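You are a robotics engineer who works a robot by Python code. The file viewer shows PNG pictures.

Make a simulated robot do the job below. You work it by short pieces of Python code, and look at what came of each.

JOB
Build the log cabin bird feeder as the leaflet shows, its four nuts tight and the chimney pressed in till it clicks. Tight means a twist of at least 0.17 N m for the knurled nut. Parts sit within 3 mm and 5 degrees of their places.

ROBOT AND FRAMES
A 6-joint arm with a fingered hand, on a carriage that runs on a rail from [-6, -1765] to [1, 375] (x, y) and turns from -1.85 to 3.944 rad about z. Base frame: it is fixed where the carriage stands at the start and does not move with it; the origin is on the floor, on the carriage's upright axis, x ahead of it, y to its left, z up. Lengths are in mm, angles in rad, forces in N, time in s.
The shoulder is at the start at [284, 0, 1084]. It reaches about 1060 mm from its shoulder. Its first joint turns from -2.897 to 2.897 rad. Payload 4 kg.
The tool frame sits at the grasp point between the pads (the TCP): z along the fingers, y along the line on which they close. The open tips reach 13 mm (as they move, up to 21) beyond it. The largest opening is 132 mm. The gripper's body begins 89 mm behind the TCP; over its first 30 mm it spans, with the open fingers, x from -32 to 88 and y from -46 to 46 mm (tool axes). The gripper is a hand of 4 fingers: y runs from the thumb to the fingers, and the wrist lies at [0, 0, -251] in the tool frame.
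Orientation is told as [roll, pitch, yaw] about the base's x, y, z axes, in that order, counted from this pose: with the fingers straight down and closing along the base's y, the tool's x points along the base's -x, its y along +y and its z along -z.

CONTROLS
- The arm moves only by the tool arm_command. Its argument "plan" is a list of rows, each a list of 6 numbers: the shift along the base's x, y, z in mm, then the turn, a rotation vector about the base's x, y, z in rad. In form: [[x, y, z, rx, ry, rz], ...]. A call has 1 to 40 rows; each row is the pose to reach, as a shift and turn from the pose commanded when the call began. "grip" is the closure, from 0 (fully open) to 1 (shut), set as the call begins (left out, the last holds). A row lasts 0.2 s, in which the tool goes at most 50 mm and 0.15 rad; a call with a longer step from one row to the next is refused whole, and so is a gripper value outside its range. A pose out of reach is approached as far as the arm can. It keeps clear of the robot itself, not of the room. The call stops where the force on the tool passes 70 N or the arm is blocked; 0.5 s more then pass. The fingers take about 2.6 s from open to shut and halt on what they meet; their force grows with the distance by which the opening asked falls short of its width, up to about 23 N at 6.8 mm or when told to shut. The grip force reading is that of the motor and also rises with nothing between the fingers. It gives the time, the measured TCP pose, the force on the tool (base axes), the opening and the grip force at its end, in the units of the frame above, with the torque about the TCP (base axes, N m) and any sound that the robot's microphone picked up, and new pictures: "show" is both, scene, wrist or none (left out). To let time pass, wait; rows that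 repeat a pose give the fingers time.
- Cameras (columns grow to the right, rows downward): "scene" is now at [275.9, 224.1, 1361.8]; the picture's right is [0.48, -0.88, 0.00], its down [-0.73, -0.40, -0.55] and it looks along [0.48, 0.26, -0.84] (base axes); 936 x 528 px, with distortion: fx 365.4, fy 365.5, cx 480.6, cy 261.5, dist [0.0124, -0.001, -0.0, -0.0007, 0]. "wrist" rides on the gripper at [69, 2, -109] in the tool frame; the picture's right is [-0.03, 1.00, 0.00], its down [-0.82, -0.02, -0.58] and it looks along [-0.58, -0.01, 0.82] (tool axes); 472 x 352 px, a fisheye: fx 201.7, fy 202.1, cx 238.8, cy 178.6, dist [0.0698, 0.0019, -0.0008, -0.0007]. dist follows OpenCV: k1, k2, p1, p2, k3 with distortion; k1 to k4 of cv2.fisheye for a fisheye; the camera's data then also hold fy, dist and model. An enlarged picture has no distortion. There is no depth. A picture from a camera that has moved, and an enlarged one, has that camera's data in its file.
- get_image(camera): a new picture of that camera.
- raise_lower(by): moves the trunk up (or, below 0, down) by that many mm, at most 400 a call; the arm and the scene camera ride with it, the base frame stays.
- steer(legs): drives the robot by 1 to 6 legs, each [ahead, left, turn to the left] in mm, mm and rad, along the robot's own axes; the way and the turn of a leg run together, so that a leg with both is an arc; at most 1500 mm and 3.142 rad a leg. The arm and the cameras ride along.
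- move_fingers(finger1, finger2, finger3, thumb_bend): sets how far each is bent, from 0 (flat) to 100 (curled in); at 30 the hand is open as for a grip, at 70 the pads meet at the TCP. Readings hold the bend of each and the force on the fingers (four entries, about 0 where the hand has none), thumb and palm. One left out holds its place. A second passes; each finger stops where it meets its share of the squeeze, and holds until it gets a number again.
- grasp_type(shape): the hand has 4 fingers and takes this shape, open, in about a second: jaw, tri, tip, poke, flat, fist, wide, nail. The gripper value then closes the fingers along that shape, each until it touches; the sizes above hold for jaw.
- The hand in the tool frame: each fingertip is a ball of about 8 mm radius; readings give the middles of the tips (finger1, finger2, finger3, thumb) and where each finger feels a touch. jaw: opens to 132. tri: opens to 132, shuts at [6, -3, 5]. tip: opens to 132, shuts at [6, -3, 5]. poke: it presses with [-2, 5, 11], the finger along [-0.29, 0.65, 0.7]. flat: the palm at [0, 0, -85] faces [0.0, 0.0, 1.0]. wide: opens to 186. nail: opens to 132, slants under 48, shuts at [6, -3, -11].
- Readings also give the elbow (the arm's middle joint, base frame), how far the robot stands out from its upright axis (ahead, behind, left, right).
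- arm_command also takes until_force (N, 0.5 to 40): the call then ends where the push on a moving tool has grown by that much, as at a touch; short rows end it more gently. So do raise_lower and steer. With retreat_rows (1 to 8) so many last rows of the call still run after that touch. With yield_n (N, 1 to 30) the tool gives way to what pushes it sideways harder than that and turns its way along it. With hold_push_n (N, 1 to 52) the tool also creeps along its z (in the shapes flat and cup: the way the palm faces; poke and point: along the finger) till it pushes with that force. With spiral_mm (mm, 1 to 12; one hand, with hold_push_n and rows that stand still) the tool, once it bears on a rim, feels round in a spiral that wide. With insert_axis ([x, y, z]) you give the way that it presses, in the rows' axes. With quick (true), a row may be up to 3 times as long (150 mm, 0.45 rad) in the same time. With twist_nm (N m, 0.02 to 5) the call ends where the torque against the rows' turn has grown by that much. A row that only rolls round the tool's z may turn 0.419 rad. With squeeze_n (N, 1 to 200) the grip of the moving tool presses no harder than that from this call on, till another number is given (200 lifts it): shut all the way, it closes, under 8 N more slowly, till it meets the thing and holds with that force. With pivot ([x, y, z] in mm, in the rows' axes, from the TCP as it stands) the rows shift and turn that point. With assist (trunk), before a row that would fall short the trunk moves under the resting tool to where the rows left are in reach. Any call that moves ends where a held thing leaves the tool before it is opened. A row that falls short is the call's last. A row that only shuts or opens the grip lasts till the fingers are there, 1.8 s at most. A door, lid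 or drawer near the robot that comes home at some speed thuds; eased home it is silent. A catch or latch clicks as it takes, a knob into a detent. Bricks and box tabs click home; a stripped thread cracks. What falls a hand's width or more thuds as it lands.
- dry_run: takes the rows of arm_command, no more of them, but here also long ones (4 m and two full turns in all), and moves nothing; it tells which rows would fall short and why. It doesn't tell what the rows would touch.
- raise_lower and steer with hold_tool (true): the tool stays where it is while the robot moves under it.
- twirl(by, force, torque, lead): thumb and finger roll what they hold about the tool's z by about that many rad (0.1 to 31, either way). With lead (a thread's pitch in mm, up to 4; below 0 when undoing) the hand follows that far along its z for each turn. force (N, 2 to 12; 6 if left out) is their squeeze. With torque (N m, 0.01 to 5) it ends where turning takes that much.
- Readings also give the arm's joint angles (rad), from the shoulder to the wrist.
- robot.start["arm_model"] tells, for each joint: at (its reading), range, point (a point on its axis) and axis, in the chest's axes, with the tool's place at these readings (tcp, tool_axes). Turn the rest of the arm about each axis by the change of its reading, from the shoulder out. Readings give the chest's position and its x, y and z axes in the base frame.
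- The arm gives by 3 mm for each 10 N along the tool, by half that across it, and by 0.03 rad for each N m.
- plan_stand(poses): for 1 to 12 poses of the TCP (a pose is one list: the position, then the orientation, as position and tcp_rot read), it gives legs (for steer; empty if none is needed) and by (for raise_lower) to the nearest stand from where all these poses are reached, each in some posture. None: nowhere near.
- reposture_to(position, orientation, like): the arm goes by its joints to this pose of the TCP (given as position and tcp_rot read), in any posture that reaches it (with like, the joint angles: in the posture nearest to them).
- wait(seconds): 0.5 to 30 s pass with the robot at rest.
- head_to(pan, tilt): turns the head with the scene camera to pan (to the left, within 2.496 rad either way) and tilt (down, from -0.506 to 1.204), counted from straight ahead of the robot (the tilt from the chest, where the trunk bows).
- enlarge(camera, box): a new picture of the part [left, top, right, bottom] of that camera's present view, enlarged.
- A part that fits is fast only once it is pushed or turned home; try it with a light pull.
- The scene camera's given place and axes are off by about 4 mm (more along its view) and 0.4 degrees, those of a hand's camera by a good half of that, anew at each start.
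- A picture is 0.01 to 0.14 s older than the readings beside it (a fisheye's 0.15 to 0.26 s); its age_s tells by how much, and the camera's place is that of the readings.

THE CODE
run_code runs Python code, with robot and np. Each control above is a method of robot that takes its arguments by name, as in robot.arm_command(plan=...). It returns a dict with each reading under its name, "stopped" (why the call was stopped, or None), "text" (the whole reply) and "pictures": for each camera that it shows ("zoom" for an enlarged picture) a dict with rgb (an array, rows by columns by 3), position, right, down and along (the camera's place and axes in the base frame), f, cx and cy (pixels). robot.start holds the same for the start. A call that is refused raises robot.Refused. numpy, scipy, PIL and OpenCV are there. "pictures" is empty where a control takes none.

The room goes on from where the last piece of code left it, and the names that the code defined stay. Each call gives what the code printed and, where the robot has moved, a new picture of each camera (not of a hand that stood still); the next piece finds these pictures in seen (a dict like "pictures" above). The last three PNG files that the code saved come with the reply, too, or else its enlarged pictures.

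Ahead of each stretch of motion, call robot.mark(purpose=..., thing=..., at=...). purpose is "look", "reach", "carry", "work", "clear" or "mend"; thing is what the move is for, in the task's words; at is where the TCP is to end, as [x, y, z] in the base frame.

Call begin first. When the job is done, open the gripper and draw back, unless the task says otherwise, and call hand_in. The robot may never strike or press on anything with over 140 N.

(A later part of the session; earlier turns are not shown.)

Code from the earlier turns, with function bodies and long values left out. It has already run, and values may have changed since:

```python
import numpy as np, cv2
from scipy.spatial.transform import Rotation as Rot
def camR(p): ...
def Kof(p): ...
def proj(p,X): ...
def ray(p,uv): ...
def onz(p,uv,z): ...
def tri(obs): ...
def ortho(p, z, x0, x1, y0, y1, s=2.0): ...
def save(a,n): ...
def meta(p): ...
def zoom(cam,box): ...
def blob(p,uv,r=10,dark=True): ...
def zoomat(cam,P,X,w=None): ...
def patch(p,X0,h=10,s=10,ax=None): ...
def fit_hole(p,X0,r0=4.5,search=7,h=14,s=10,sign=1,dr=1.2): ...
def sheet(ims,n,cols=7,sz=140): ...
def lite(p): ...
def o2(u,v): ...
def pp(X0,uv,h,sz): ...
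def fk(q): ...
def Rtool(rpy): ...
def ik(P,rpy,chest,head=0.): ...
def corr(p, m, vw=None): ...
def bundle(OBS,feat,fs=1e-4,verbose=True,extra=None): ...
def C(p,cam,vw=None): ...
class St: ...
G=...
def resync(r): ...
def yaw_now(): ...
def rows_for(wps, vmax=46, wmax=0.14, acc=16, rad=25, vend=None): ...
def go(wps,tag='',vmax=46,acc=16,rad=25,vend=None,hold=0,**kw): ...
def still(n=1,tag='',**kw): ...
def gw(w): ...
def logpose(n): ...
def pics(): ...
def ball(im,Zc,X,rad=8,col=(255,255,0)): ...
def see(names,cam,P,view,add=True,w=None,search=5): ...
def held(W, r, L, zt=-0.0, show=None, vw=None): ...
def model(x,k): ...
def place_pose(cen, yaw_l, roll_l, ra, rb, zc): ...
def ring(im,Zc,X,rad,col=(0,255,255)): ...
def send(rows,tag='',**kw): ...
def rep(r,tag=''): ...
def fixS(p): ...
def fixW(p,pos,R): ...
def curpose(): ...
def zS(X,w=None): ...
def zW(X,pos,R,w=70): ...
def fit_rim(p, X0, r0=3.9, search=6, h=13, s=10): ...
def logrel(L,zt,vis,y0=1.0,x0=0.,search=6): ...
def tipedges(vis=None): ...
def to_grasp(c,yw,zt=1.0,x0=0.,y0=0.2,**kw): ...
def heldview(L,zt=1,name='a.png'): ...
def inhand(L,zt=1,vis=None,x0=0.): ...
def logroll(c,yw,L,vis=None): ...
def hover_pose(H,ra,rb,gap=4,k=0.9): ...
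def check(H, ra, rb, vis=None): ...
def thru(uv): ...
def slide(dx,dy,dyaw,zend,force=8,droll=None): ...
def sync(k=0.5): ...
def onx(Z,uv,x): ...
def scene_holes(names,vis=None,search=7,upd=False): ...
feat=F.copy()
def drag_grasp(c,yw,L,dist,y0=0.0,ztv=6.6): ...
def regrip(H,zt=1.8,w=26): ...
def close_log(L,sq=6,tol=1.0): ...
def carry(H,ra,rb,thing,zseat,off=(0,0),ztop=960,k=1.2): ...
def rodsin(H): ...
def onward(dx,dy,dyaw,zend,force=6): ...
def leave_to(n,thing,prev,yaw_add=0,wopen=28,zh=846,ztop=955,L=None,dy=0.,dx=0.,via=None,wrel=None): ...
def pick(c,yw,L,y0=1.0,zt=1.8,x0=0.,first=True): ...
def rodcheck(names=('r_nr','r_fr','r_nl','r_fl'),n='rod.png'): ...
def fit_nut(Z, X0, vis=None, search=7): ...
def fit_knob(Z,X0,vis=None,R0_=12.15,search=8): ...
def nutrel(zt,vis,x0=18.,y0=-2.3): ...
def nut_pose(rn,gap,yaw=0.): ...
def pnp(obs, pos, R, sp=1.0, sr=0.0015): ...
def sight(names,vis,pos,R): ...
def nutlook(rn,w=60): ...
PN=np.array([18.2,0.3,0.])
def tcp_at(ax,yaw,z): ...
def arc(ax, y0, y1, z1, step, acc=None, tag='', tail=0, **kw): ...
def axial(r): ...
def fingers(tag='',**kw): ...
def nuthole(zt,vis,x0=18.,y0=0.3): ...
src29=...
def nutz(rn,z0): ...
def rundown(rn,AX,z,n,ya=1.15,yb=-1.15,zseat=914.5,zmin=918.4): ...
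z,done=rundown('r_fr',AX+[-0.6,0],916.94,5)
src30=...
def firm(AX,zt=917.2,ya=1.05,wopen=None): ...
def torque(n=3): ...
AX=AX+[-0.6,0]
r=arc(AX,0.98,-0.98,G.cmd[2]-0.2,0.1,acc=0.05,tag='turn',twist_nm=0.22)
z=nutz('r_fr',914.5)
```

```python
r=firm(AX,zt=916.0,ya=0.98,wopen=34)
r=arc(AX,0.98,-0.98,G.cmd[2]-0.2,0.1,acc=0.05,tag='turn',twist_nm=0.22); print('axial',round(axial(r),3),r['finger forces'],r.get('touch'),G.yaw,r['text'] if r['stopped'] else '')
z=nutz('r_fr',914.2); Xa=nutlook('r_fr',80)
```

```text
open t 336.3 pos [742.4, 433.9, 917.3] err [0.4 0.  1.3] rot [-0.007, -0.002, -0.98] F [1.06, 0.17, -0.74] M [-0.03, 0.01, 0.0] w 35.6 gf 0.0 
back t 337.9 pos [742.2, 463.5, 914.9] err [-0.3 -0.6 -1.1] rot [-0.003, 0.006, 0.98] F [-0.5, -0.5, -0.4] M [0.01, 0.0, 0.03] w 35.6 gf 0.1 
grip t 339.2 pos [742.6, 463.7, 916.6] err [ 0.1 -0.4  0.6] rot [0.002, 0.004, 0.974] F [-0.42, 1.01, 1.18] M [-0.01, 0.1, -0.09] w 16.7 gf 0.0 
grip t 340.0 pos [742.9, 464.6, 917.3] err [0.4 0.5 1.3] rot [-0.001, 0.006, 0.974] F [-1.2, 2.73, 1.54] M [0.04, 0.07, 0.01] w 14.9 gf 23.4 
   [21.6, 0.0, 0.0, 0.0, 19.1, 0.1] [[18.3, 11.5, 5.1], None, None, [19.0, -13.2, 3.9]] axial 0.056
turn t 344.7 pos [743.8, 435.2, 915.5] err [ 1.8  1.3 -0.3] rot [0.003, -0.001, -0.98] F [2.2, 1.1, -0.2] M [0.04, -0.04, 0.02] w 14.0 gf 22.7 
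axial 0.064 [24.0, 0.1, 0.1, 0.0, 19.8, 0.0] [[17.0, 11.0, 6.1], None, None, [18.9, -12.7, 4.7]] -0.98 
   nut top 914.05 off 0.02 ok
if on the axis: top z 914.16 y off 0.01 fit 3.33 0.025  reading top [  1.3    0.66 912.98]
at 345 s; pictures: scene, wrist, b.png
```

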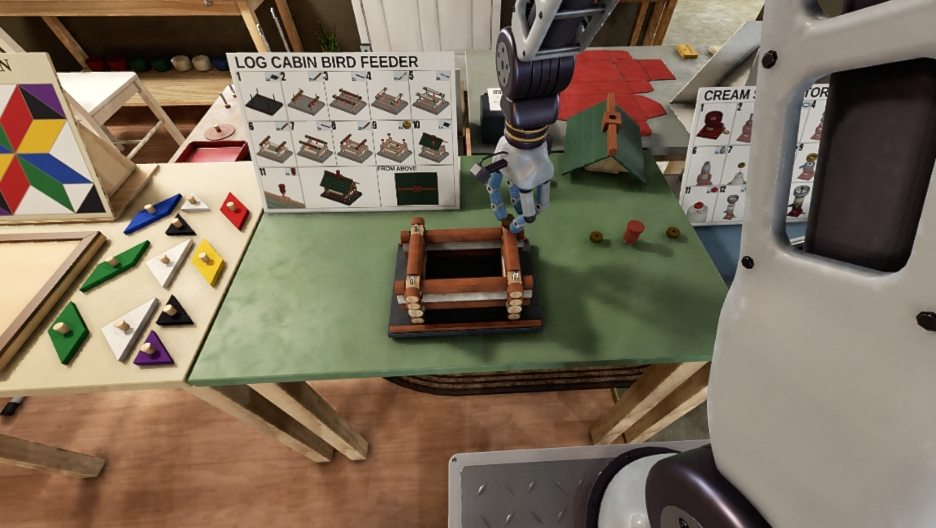

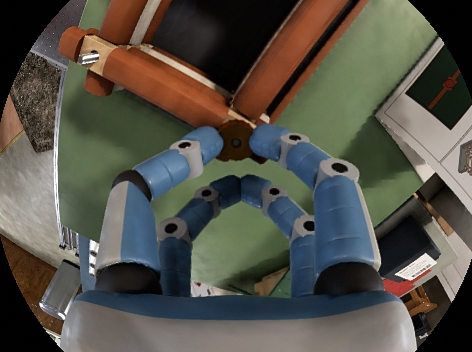

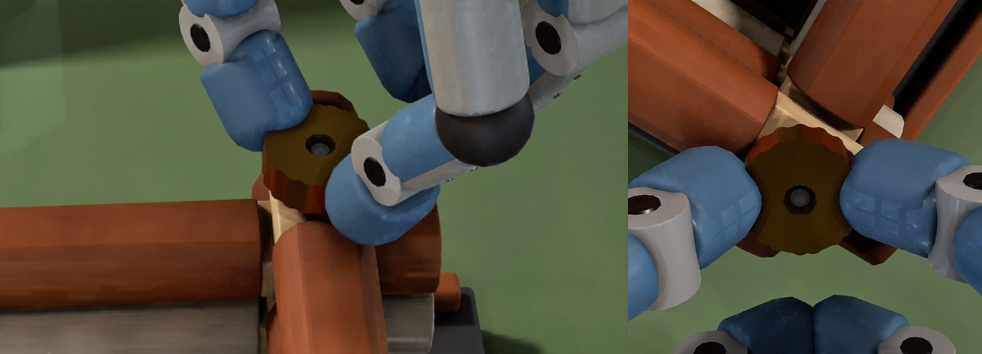

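```python
r=firm(AX,zt=916.0,ya=0.8,wopen=34)
r=arc(AX,0.8,-0.95,G.cmd[2]-0.2,0.1,acc=0.05,tag='turn',twist_nm=0.22); print('axial',round(axial(r),3),r['finger forces'],r.get('touch'),G.yaw,r['text'] if r['stopped'] else '')
z=nutz('r_fr',913.9); Xa=nutlook('r_fr',80)
```

```text
open t 346.4 pos [745.1, 434.3, 915.8] err [3.1 0.4 0. ] rot [0.0, -0.001, -0.98] F [1.07, 0.31, 0.31] M [-0.01, 0.01, -0.01] w 35.3 gf 0.0 
back t 348.0 pos [745.9, 462.7, 917.3] err [0.9 0.7 1.3] rot [-0.001, 0.001, 0.803] F [-0.5, 0.0, -0.3] M [-0.02, 0.01, 0.0] w 35.0 gf 0.0 
grip t 349.3 pos [745.7, 462.7, 917.3] err [0.7 0.7 1.3] rot [0.0, 0.003, 0.802] F [-0.16, -0.24, 0.16] M [0.01, 0.01, -0.06] w 16.6 gf 0.2 
grip t 350.4 pos [746.8, 462.2, 915.1] err [ 1.8  0.2 -0.9] rot [-0.001, 0.001, 0.8] F [0.32, 0.03, -0.12] M [0.01, -0.01, -0.05] w 12.0 gf 22.7 
   [19.5, 0.0, 0.0, 0.0, 19.9, 0.1] [[18.7, 11.7, 3.4], None, None, [17.9, -12.2, 4.0]] axial -0.054
turn t 354.7 pos [744.0, 434.1, 915.9] err [ 1.6 -0.1  0.1] rot [-0.002, -0.002, -0.951] F [2.4, -2.2, -0.1] M [0.0, -0.01, -0.01] w 12.0 gf 23.1 
axial 0.003 [21.3, 0.0, 0.0, 0.1, 19.9, 0.1] [[18.7, 11.0, 3.8], None, None, [18.0, -11.7, 4.1]] -0.95 
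   nut top 913.74 off 0.15 ok
if on the axis: top z 912.11 y off -4.6 fit 2.91 0.098  reading top [  1.06  -0.73 913.36]
at 355 s; pictures: scene, wrist, b.png
```

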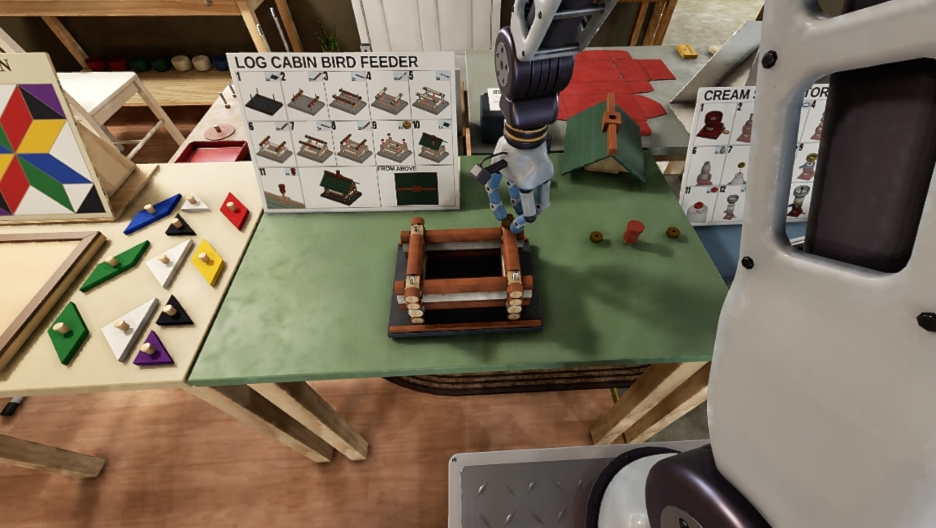

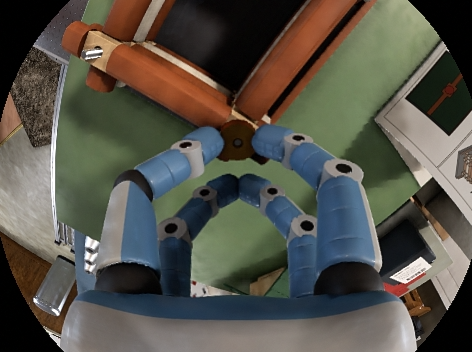

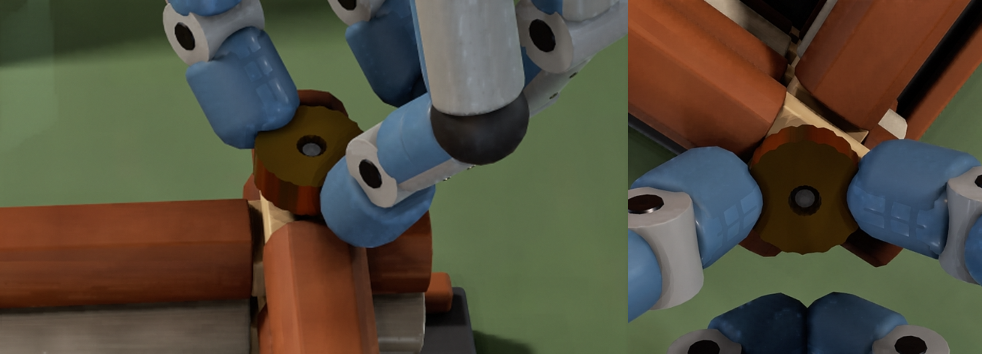

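```python
zz=913.74
for i in range(3):
    r=firm(AX,zt=915.6,ya=0.82,wopen=34)
    r=arc(AX,0.82,-0.88,G.cmd[2]-0.2,0.13,acc=0.065,tag='turn',twist_nm=0.22); print('axial',round(axial(r),3),r['finger forces'],r.get('touch'),G.yaw,r['text'] if r['stopped'] else '')
    zz-=0.27; z=nutz('r_fr',zz)
    if r['stopped'] or axial(r)>0.09 or (z and z-zz>0.15): break
    zz=z or zz
Xa=nutlook('r_fr',80)
```

```text
open t 356.4 pos [743.0, 434.9, 916.8] err [0.6 0.7 1. ] rot [-0.004, 0.0, -0.947] F [0.96, -0.21, 0.29] M [0.0, -0.02, 0.0] w 34.9 gf 0.0 
back t 358.0 pos [745.5, 462.3, 916.2] err [0.8 0.  0.6] rot [-0.004, 0.001, 0.825] F [0.1, 0.3, 0.2] M [0.01, -0.01, -0.01] w 35.3 gf 0.0 
grip t 359.3 pos [745.7, 462.6, 916.2] err [1.  0.3 0.6] rot [-0.004, 0.004, 0.819] F [0.13, -0.11, 0.0] M [0.01, 0.0, -0.02] w 17.1 gf 0.1 
grip t 360.2 pos [745.8, 462.6, 915.7] err [1.1 0.3 0.1] rot [-0.004, 0.002, 0.819] F [-0.17, -0.3, 0.05] M [0.01, -0.04, -0.02] w 14.0 gf 22.7 
   [18.8, 0.0, 0.0, 0.1, 19.3, 0.0] [[19.1, 11.8, 4.4], None, None, [16.7, -12.5, 4.0]] axial -0.022
turn t 363.7 pos [745.6, 435.4, 915.6] err [2.1 0.4 0.2] rot [0.001, -0.003, -0.881] F [2.8, -1.5, -0.8] M [0.01, -0.01, -0.05] w 13.9 gf 22.8 
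axial -0.027 [21.0, 0.0, 0.0, 0.1, 18.9, 0.0] [[19.3, 12.5, 3.9], None, None, [17.7, -12.5, 3.8]] -0.88 
   nut top 913.56 off 0.04 ok
open t 365.3 pos [743.5, 435.3, 915.7] err [0.  0.3 0.3] rot [0.0, -0.001, -0.878] F [0.93, -0.42, 0.39] M [0.01, -0.02, -0.03] w 34.3 gf 0.0 
back t 366.9 pos [744.7, 460.9, 916.2] err [-0.  -1.4  0.6] rot [-0.001, -0.003, 0.826] F [-0.4, 1.2, -1.1] M [0.02, -0.02, 0.0] w 33.8 gf 0.0 
grip t 368.0 pos [744.7, 460.9, 916.2] err [-0.  -1.4  0.6] rot [-0.001, -0.001, 0.82] F [0.07, -0.38, -0.06] M [-0.02, 0.01, -0.02] w 19.0 gf 0.0 
grip t 369.1 pos [744.6, 461.2, 915.7] err [-0.1 -1.1  0.1] rot [-0.001, -0.001, 0.82] F [-0.68, 0.71, 0.21] M [0.04, 0.02, -0.06] w 13.2 gf 23.2 
   [19.0, 0.0, 0.1, 0.1, 17.7, 0.1] [[19.1, 10.9, 4.2], None, None, [17.4, -12.4, 2.7]] axial -0.042
turn t 372.6 pos [744.0, 435.0, 916.6] err [0.5 0.  1.2] rot [0.003, 0.0, -0.886] F [1.8, 0.2, -0.5] M [-0.02, -0.01, 0.0] w 13.3 gf 22.8 
axial 0.028 [20.6, 0.0, 0.0, 0.0, 18.3, 0.1] [[18.9, 11.1, 4.2], None, None, [18.0, -12.1, 3.5]] -0.88 
   nut top 913.38 off 1.78 bad fit
open t 374.3 pos [743.6, 435.2, 915.1] err [ 0.1  0.2 -0.3] rot [0.0, 0.001, -0.882] F [0.83, 0.67, -0.06] M [0.01, -0.01, 0.02] w 34.4 gf 0.0 
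back t 376.0 pos [745.7, 462.9, 916.6] err [1.  0.6 1. ] rot [-0.002, 0.002, 0.821] F [-0.1, 0.2, 0.2] M [0.02, -0.02, 0.01] w 33.1 gf 0.1 
grip t 377.1 pos [745.3, 463.3, 916.8] err [0.6 1.  1.2] rot [-0.002, 0.002, 0.821] F [0.23, -0.08, -0.05] M [-0.01, -0.02, 0.01] w 16.6 gf 0.0 
grip t 377.9 pos [745.5, 463.1, 916.1] err [0.8 0.8 0.5] rot [-0.002, 0.002, 0.821] F [0.26, -0.04, -0.4] M [0.04, -0.03, -0.04] w 12.9 gf 23.2 
   [20.1, 0.0, 0.0, 0.0, 20.9, 0.0] [[19.0, 11.0, 4.1], None, None, [18.3, -12.0, 4.7]] axial -0.044
turn t 381.4 pos [743.9, 434.4, 915.8] err [ 0.4 -0.6  0.4] rot [0.001, 0.001, -0.88] F [1.9, 2.1, 0.4] M [0.0, -0.05, 0.06] w 13.0 gf 23.2 
axial 0.111 [23.1, 0.0, 0.0, 0.0, 20.3, 0.1] [[17.6, 10.8, 5.4], None, None, [18.1, -11.9, 5.1]] -0.88 
   nut top 913.12 off 0.16 ok
if on the axis: top z 912.55 y off -5.46 fit 3.44 0.161  reading top [ -0.06  -1.18 913.32]
at 381 s; pictures: scene, wrist, b.png
```

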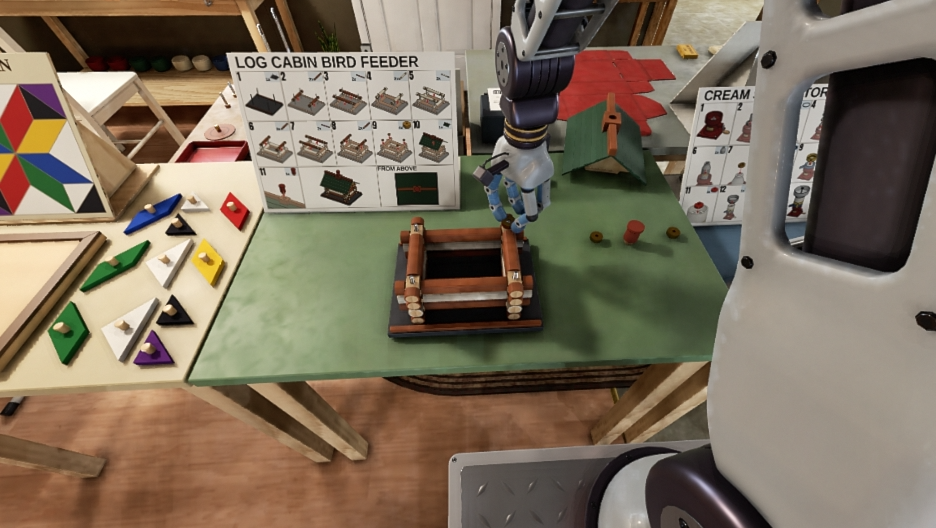

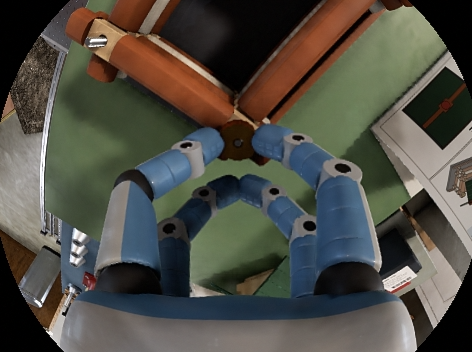

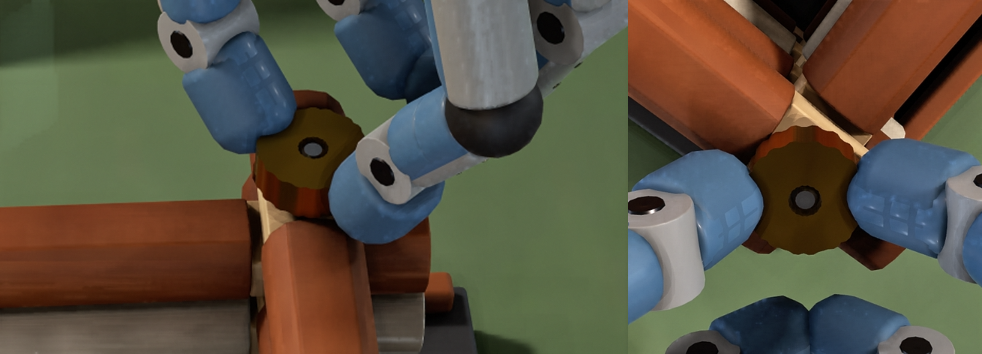

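```python
r=firm(AX,zt=915.2,ya=0.7,wopen=34)
r=arc(AX,0.7,-0.75,G.cmd[2]-0.1,0.08,acc=0.04,tag='turn',twist_nm=0.24); print('axial',round(axial(r),3),r['finger forces'],r.get('touch'),G.yaw,r['text'] if r['stopped'] else '')
z=nutz('r_fr',913); Xa=nutlook('r_fr',80)
```

```text
open t 382.9 pos [744.3, 434.1, 917.0] err [ 0.8 -0.9  1.6] rot [-0.002, 0.001, -0.877] F [0.67, 0.73, -0.18] M [-0.01, -0.04, 0.02] w 34.9 gf 0.1 
back t 384.3 pos [748.2, 460.5, 916.7] err [ 2.  -0.2  1.5] rot [0.0, 0.003, 0.701] F [-0.7, 0.1, -0.2] M [0.03, -0.04, 0.02] w 34.3 gf 0.1 
grip t 385.6 pos [748.2, 460.4, 916.7] err [ 2.  -0.3  1.5] rot [0.001, 0.003, 0.697] F [-0.12, 0.03, 0.1] M [-0.01, 0.0, -0.01] w 14.1 gf 0.0 
grip t 386.5 pos [746.7, 460.9, 915.6] err [0.5 0.2 0.4] rot [0.001, 0.001, 0.697] F [0.15, 0.07, 0.05] M [0.01, -0.02, 0.01] w 12.1 gf 22.8 
   [19.9, 0.0, 0.0, 0.1, 20.3, 0.0] [[17.6, 11.8, 4.3], None, None, [17.5, -11.2, 3.5]] axial 0.009
turn t 394.2 pos [744.8, 437.8, 915.6] err [-0.4  1.2  0.5] rot [-0.003, -0.001, -0.748] F [1.6, -0.8, -0.5] M [-0.06, -0.01, 0.17] w 12.1 gf 22.6 
axial 0.18 [21.8, 0.1, 0.0, 0.0, 22.3, 0.0] [[17.7, 12.0, 4.3], None, None, [19.1, -11.6, 4.6]] -0.75 
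   nut top 912.87 off 0.06 ok
if on the axis: top z 907.9 y off -3.36 fit 3.49 0.159  reading top [ -0.91   0.62 913.08]
at 394 s; pictures: scene, wrist, b.png
```

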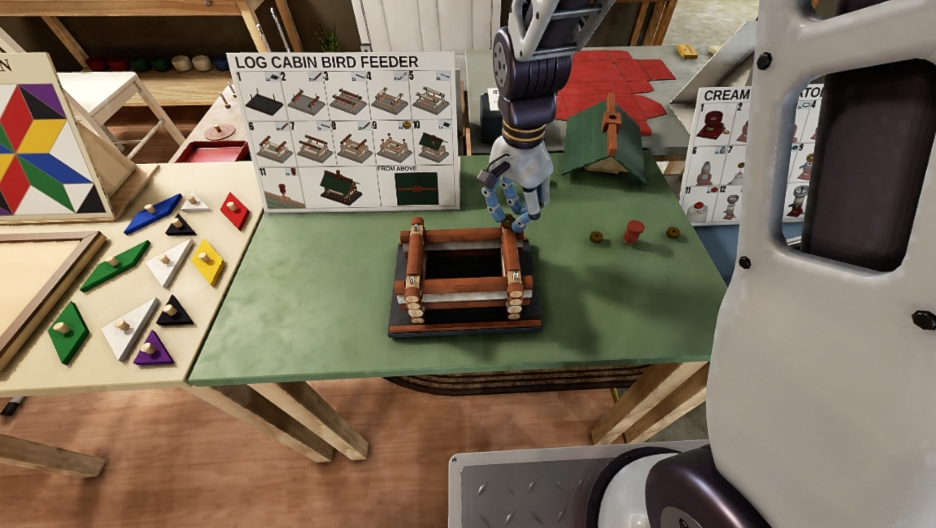

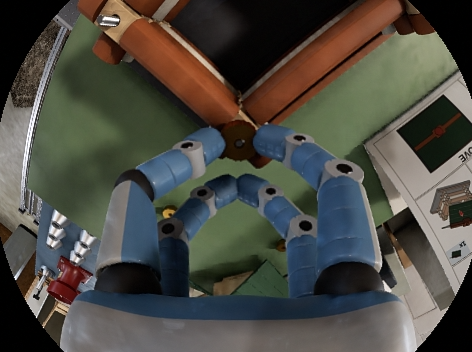

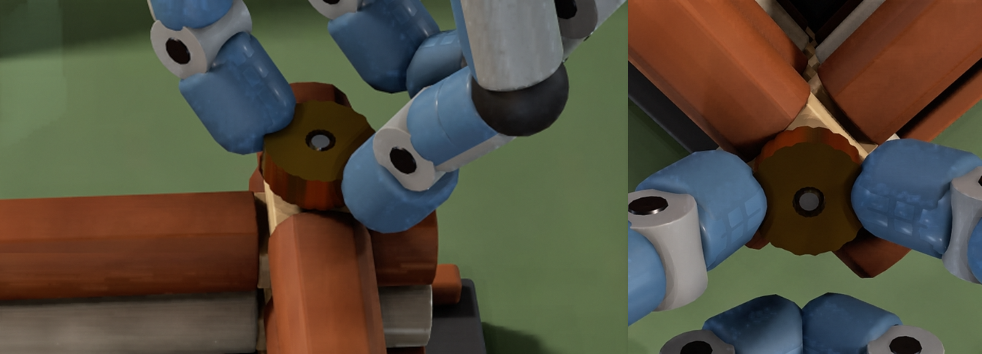

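```python
r=firm(AX,zt=915.0,ya=0.7,wopen=34)
r=arc(AX,0.7,-0.75,G.cmd[2]-0.1,0.08,acc=0.04,tag='turn',twist_nm=0.26); print('axial',round(axial(r),3),r['finger forces'],r.get('touch'),G.yaw,r['text'] if r['stopped'] else '')
z=nutz('r_fr',912.8); rodcheck(('r_nr','r_nl','r_fl'))
```

```text
open t 395.8 pos [744.7, 438.0, 915.6] err [-0.5  1.4  0.5] rot [-0.002, -0.002, -0.754] F [0.06, -0.38, 0.3] M [-0.02, 0.03, 0.0] w 34.9 gf 0.1 
back t 397.2 pos [746.7, 461.2, 915.1] err [0.5 0.5 0.1] rot [-0.001, -0.002, 0.705] F [0.4, 0.5, 0.1] M [0.03, 0.0, -0.01] w 34.8 gf 0.0 
grip t 398.5 pos [746.7, 461.2, 915.1] err [0.5 0.5 0.1] rot [-0.005, -0.002, 0.703] F [0.19, -0.34, 0.29] M [-0.01, -0.01, -0.01] w 16.5 gf 0.0 
grip t 399.4 pos [746.8, 460.9, 914.6] err [ 0.6  0.2 -0.4] rot [-0.005, -0.002, 0.705] F [-0.14, -0.69, -0.18] M [0.01, 0.04, 0.11] w 12.8 gf 23.2 
   [20.8, 0.0, 0.0, 0.0, 21.7, 0.1] [[17.0, 12.0, 5.9], None, None, [19.0, -11.7, 4.9]] axial 0.102
turn t 405.2 pos [743.1, 439.0, 915.8] err [-2.1  2.4  0.9] rot [-0.005, 0.005, -0.753] F [-7.9, 11.0, 1.2] M [0.06, 0.1, -0.03] w 7.1 gf 23.3 
axial 0.014 [30.2, 0.0, 0.1, 0.0, 0.1, 0.1] [[15.7, 3.3, 5.6], None, None, None] -0.75 
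   nut top 913.26 off 1.08 bad fit
at 405 s; pictures: scene, wrist, rod.png
```

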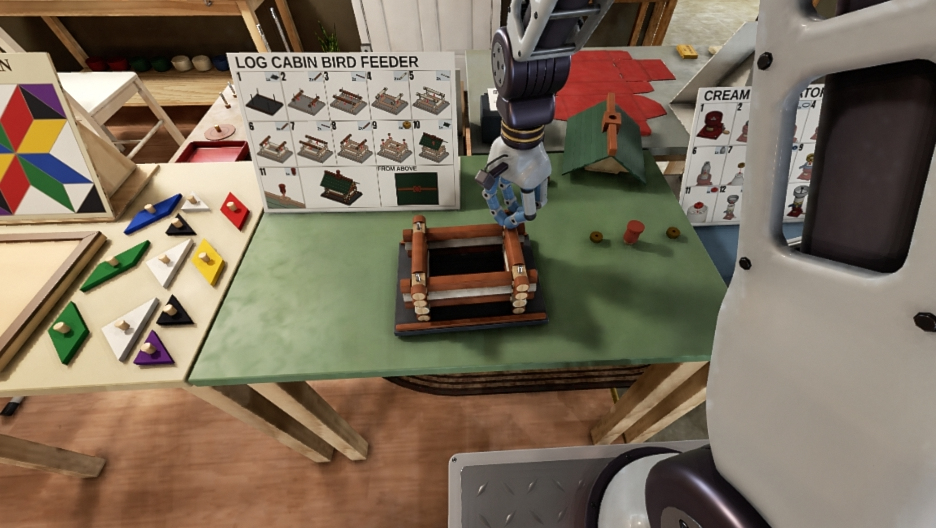

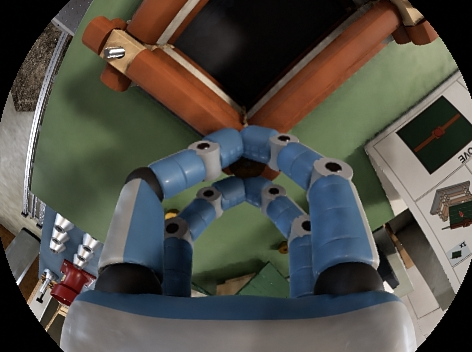

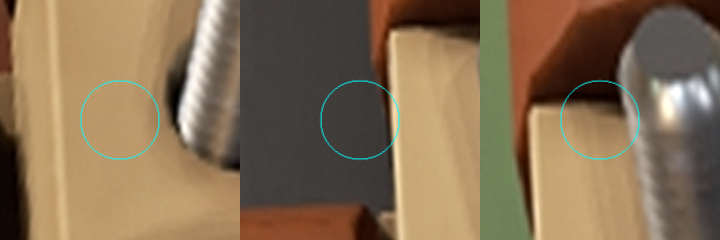

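```python
robot.mark(purpose='mend',thing='far right nut: let go after the pinch slipped off it',at=G.cmd.tolist())
r=still(1,'open',grip=gw(40)); print(r['finger forces'],r.get('touch'))
Z=zS([680,520,880],190); save(Z['rgb'],'a.png')
rv=[]
for k in ('r_nr','r_fr','r_nl','r_fl'):
    Zk=zS(feat[k],100); rv.append(patch(Zk,feat[k],20,10))
sheet(rv,'rod.png',4,300)
```

```text
open t 408.0 pos [743.0, 439.0, 916.0] err [-2.2  2.4  1.1] rot [0.001, 0.003, -0.746] F [0.29, -0.17, 0.27] M [0.02, 0.0, 0.0] w 40.1 gf 0.0 
[0.0, 0.2, 0.0, 0.0, 0.1, 0.0] None
at 408 s; pictures: scene, wrist, a.png, rod.png
```

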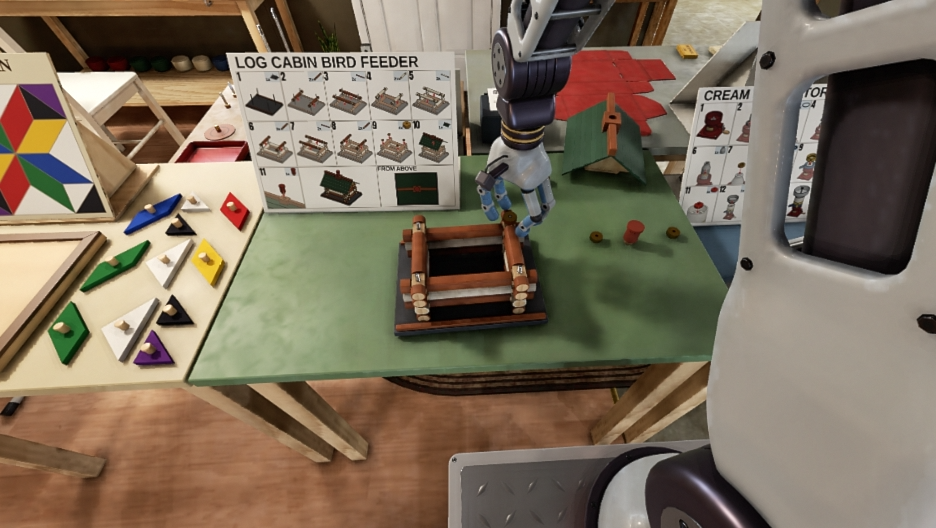

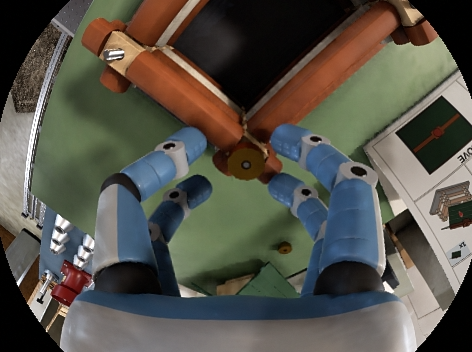

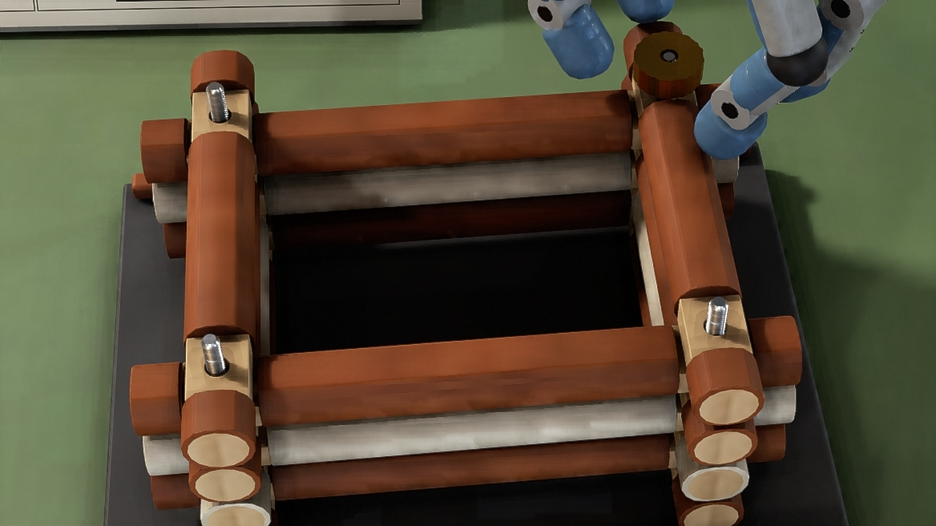

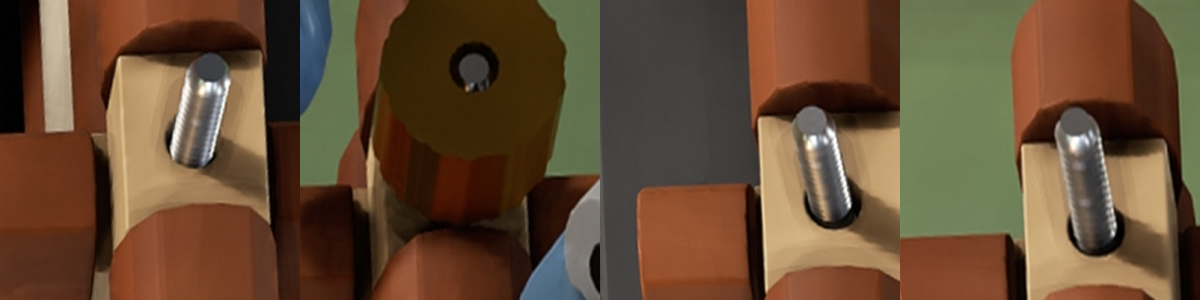

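```python
ROD0={k:feat[k].copy() for k in ('r_nr','r_fr','r_nl','r_fl')}
src31='''
def setrods(meas):
    ks=list(meas); A=np.array([ROD0[k][:2] for k in ks]); B=np.array([meas[k][:2] for k in ks]); a,b=A.mean(0),B.mean(0)
    th=np.arctan2(((A-a)[:,0]*(B-b)[:,1]-(A-a)[:,1]*(B-b)[:,0]).sum(),((A-a)*(B-b)).sum()); Rz=np.array([[np.cos(th),-np.sin(th)],[np.sin(th),np.cos(th)]])
    for k in ROD0: feat[k]=np.r_[Rz@(ROD0[k][:2]-a)+b,ROD0[k][2]]
    G.th=th; print('turn',round(th,4),'centre shift',np.mean([feat[k]-ROD0[k] for k in ROD0],0)[:2],'res',[np.linalg.norm(feat[k][:2]-meas[k][:2]).round(2) for k in ks])
'''
open('hlp.py','a').write(src31); exec(src31)
setrods({k:pp(feat[k],uv,20,300) for k,uv in dict(r_nr=(210,69),r_fr=(173,68),r_nl=(214,122),r_fl=(176,122)).items()})
rodcheck()
vis=[]; pos,R=curpose(); c0=R.T@(feat['r_fr']-pos); print(c0); c,ok=nuthole(c0[2],vis,c0[0],c0[1])
Z=zW(feat['r_fr'],pos,R,60); save(Z['rgb'],'a.png')
```

```text
turn 0.0449 centre shift [ 7.3  -5.77] res [np.float64(0.22), np.float64(0.18), np.float64(0.23), np.float64(0.12)]
[4.52 5.82 3.16]
nut hole in tool [1.55 5.22 3.15] 3.33 0.028
at 408 s; pictures: rod.png, a.png
```

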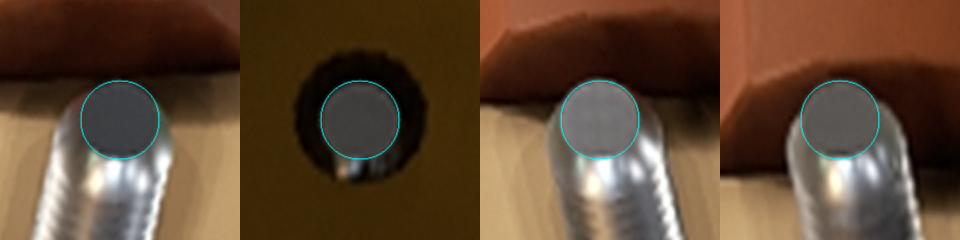

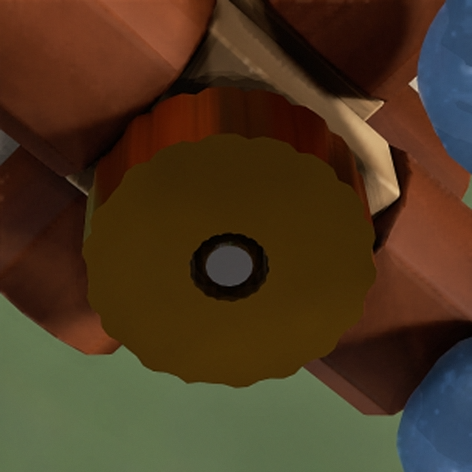

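```python
G.cmd=feat['r_fr']-R@c; G.cmd[2]=915.5; G.yaw=-0.748; G.R=Rot.from_euler('z',G.yaw)
AX=feat['r_fr'][:2].copy()
robot.mark(purpose='work',thing='far right nut: check that it is tight (step 9)',at=tcp_at(AX,0.4,915.2).tolist())
r=arc(AX,G.yaw,0.4,915.2,0.15,acc=0.05,tag='back',grip=gw(34))
vis=[]; c,ok=nuthole(2.3,vis); te=tipedges()
pos,R=curpose(); Z=zW(pos+R@PN+[0,0,-2.3],pos,R,90); save(Z['rgb'],'a.png')
```

```text
back t 410.4 pos [765.0, 447.8, 914.3] err [ 4.5 -5.4 -0.9] rot [0.0, 0.002, 0.398] F [0.3, 0.7, -0.1] M [0.01, -0.04, -0.03] w 34.0 gf 0.0 
nut hole in tool [16.15  3.98  2.3 ] 2.55 0.295
tip edges [-17.2  18.5 -16.4  17.2] mid [0.65 0.4 ]
at 410 s; pictures: scene, wrist, a.png
```

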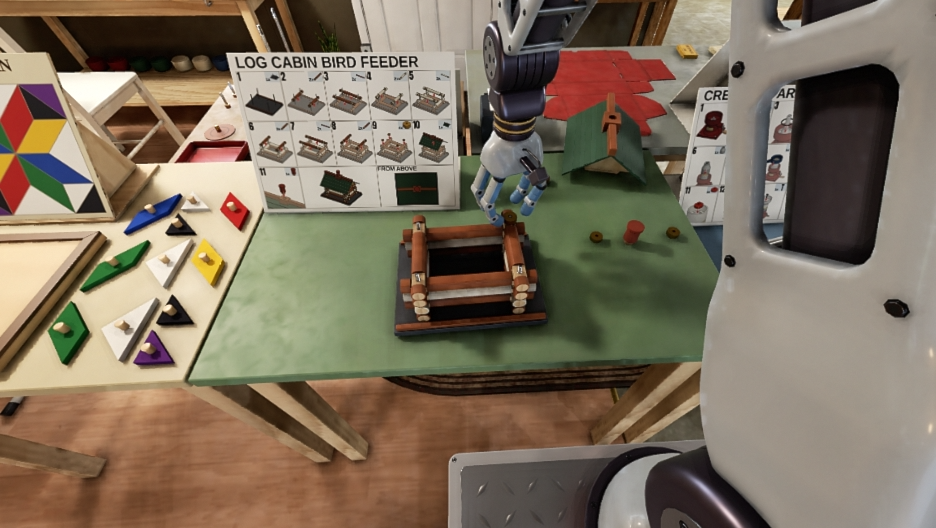

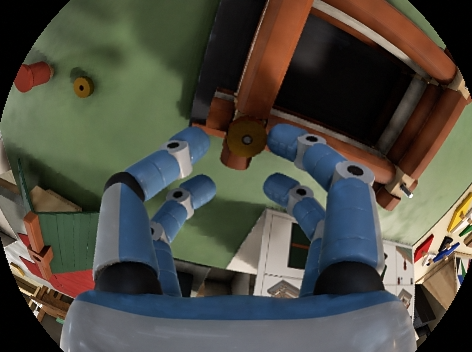

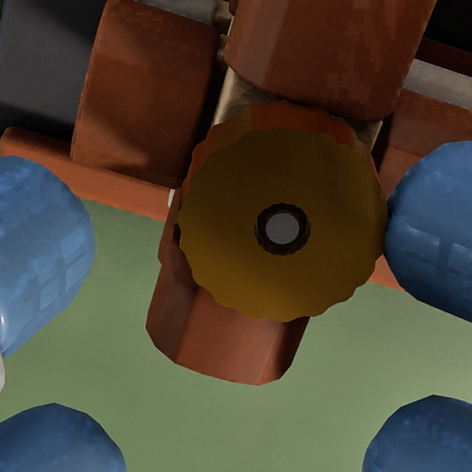

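```python
vis=[]; c,ok=nuthole(2.3,vis,19.5,6); pos,R=curpose()
G.cmd=np.r_[(feat['r_fr']-Rtool([0,0,0.4])@c)[:2],G.cmd[2]]; print(G.cmd-pos)
T=tcp_at(AX,0.4,915.2)
r=go([[*T,0.4]],vmax=4,acc=3,hold=1)
vis=[]; c,ok=nuthole(2.3,vis)
pos,R=curpose(); Zk0=zW(pos+R@PN+[0,0,-2.3],pos,R,60); save(Zk0['rgb'],'a.png')
```

```text
nut hole in tool [19.92  5.79  2.3 ] 3.33 0.049
[-0.77  0.97  0.9 ]
 t 411.2 pos [762.1, 454.2, 915.5] err [1.6 1.  0.3] rot [-0.001, 0.0, 0.394] F [0.2, -1.3, 0.1] M [-0.02, -0.03, -0.03] w 34.0 gf 0.1 
nut hole in tool [18.15  1.13  2.3 ] 3.34 0.028
at 411 s; pictures: scene, wrist, a.png
```

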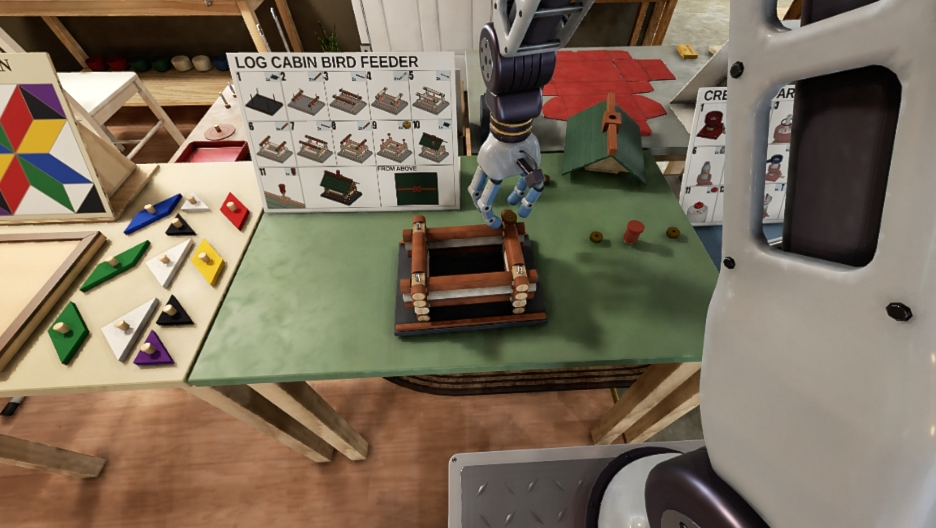

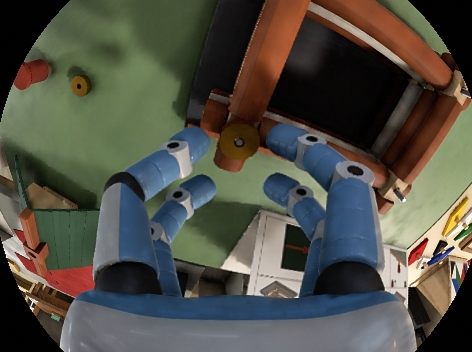

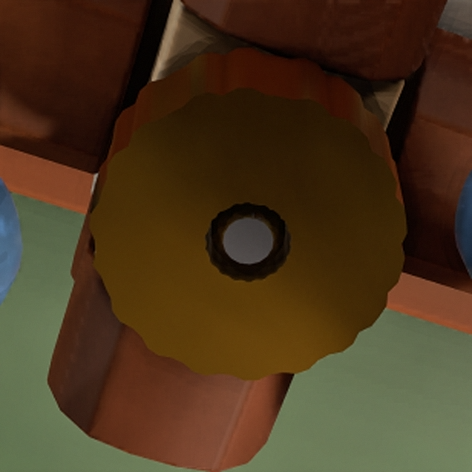

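```python
import inspect
s=open('hlp.py').read()
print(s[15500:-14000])
r=robot.get_image(camera='scene'); r2=robot.get_image(camera='wrist')
from PIL import Image
Image.fromarray(r['pictures']['scene']['rgb']).save('s.png'); Image.fromarray(r2['pictures']['wrist']['rgb']).resize((944,704)).save('w.png')
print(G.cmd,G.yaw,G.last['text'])
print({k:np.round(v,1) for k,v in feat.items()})
```

```text
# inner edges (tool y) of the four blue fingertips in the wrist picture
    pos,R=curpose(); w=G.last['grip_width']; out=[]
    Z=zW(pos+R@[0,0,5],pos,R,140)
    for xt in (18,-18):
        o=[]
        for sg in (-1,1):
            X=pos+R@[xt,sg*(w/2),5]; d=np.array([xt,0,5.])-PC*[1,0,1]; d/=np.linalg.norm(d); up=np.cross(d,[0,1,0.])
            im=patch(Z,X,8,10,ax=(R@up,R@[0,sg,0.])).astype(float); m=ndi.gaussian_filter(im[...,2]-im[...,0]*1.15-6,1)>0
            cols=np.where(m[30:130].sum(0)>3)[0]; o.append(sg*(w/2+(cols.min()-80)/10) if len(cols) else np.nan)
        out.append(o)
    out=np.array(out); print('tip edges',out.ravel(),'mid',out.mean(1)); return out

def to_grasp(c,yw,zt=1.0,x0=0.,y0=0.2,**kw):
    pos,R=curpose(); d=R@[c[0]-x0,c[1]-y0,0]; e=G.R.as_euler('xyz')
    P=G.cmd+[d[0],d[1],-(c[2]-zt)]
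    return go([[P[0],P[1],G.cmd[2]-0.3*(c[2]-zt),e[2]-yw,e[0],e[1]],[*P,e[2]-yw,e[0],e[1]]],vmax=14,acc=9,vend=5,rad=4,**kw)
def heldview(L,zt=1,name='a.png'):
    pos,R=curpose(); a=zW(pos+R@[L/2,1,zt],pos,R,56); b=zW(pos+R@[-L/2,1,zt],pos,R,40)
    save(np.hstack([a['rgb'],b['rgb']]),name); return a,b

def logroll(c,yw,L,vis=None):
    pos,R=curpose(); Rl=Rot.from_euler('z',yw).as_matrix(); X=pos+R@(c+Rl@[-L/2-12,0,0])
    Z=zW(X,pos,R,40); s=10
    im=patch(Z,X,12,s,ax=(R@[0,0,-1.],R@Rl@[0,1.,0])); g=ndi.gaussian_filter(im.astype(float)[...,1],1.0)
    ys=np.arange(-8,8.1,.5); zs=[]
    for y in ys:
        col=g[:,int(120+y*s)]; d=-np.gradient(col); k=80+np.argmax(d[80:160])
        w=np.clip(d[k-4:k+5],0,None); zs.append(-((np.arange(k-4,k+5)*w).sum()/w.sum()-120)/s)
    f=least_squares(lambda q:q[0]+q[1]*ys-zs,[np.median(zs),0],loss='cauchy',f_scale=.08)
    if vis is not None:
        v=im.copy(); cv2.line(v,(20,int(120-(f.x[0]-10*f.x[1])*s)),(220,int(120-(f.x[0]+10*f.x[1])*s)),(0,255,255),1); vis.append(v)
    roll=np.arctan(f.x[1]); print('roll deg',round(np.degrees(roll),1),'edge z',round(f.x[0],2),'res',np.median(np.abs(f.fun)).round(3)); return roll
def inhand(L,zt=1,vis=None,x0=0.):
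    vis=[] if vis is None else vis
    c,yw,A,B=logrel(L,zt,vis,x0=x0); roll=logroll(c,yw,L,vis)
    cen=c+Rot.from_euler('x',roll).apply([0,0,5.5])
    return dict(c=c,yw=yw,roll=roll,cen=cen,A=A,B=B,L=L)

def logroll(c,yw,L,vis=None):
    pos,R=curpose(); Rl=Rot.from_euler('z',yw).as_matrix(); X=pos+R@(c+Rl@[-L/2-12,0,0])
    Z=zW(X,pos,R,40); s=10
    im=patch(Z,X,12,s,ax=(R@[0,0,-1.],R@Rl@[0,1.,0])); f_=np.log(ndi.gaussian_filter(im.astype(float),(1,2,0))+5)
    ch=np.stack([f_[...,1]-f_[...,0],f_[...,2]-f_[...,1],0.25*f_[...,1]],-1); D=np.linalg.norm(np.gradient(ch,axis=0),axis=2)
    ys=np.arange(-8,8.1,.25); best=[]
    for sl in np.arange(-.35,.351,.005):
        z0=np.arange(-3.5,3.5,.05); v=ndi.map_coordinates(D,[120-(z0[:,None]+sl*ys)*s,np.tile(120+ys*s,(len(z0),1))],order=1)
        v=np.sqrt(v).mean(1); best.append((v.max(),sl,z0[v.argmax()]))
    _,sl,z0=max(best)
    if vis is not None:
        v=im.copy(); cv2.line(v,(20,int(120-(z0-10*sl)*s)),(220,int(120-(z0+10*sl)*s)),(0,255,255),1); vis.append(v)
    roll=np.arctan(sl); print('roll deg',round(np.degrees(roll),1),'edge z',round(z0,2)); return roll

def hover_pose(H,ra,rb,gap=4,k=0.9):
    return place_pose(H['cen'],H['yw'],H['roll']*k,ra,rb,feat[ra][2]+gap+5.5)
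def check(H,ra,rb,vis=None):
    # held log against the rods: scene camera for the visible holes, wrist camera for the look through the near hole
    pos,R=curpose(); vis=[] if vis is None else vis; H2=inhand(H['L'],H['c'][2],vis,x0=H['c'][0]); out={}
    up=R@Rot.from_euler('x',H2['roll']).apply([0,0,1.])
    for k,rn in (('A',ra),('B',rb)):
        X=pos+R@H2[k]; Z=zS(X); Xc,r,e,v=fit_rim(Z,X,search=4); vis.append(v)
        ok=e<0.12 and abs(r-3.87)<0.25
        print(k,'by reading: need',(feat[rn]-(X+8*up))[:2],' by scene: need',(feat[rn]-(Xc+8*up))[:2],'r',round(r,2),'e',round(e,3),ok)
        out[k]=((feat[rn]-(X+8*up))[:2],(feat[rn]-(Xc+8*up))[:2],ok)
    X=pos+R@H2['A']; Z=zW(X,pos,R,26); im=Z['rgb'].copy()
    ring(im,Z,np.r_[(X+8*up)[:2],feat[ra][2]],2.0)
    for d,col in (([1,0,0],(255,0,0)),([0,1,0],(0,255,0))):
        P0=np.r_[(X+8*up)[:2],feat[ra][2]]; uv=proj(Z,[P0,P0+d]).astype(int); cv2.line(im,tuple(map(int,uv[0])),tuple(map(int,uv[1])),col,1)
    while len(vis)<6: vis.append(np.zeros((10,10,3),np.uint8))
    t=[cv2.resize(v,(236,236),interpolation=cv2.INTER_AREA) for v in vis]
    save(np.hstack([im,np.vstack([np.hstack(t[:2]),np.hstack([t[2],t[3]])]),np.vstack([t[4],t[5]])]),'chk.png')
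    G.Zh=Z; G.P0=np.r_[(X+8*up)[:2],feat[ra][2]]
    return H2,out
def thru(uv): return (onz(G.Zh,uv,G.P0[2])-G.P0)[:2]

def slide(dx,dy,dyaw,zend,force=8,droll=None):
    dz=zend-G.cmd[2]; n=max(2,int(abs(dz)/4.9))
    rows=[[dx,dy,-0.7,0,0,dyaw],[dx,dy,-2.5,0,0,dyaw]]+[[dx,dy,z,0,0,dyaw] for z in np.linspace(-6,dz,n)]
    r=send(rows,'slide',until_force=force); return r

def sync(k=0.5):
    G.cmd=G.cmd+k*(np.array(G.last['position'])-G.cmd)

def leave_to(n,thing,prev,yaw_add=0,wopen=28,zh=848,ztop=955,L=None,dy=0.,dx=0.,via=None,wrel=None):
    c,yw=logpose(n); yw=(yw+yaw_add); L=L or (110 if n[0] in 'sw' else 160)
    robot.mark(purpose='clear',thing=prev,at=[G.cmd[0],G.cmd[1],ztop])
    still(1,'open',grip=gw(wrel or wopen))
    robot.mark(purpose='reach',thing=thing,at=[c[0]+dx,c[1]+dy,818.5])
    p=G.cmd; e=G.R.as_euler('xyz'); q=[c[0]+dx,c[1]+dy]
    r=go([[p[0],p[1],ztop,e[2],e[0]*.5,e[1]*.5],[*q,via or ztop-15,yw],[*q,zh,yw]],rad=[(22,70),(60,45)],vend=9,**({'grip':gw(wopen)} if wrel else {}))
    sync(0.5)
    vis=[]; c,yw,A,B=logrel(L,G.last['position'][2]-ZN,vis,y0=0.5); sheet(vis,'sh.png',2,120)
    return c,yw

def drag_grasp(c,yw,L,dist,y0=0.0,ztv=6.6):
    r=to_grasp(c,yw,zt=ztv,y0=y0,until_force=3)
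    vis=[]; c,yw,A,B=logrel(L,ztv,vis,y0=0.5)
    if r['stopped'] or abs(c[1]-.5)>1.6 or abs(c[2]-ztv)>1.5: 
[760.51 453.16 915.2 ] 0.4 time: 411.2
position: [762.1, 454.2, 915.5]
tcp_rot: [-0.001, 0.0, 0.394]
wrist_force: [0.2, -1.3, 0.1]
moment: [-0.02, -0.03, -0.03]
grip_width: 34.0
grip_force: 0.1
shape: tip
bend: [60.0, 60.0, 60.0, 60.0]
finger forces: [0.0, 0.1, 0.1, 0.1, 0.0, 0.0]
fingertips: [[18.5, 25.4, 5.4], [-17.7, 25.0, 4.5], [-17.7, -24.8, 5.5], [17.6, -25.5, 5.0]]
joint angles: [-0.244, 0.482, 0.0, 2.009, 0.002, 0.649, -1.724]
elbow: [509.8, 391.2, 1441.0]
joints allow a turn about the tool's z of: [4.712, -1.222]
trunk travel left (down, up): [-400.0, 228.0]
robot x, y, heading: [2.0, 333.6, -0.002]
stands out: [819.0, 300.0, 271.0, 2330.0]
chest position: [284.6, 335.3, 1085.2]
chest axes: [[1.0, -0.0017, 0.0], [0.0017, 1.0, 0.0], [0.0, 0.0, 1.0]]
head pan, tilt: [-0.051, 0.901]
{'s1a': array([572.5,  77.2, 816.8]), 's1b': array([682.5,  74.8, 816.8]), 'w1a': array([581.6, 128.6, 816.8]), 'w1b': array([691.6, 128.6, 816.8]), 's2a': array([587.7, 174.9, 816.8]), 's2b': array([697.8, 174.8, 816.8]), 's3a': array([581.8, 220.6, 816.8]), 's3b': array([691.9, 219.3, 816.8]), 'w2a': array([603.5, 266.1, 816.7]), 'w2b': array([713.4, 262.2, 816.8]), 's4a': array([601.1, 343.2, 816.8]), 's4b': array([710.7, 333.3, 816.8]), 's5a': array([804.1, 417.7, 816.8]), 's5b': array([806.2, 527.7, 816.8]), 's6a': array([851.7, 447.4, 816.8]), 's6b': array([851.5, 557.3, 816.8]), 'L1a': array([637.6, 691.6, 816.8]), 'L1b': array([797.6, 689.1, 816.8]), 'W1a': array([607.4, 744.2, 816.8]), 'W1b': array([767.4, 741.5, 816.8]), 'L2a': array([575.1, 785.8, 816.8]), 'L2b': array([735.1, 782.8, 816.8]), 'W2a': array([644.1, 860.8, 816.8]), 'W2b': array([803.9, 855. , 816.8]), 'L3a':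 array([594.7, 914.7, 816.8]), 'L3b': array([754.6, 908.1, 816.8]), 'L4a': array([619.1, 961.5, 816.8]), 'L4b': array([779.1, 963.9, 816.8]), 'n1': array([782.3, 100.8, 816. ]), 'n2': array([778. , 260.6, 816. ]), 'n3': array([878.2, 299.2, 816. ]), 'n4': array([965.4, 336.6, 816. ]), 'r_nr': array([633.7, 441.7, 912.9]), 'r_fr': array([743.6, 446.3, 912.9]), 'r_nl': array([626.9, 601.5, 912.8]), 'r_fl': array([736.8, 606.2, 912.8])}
at 411 s; pictures: s.png, w.png
```

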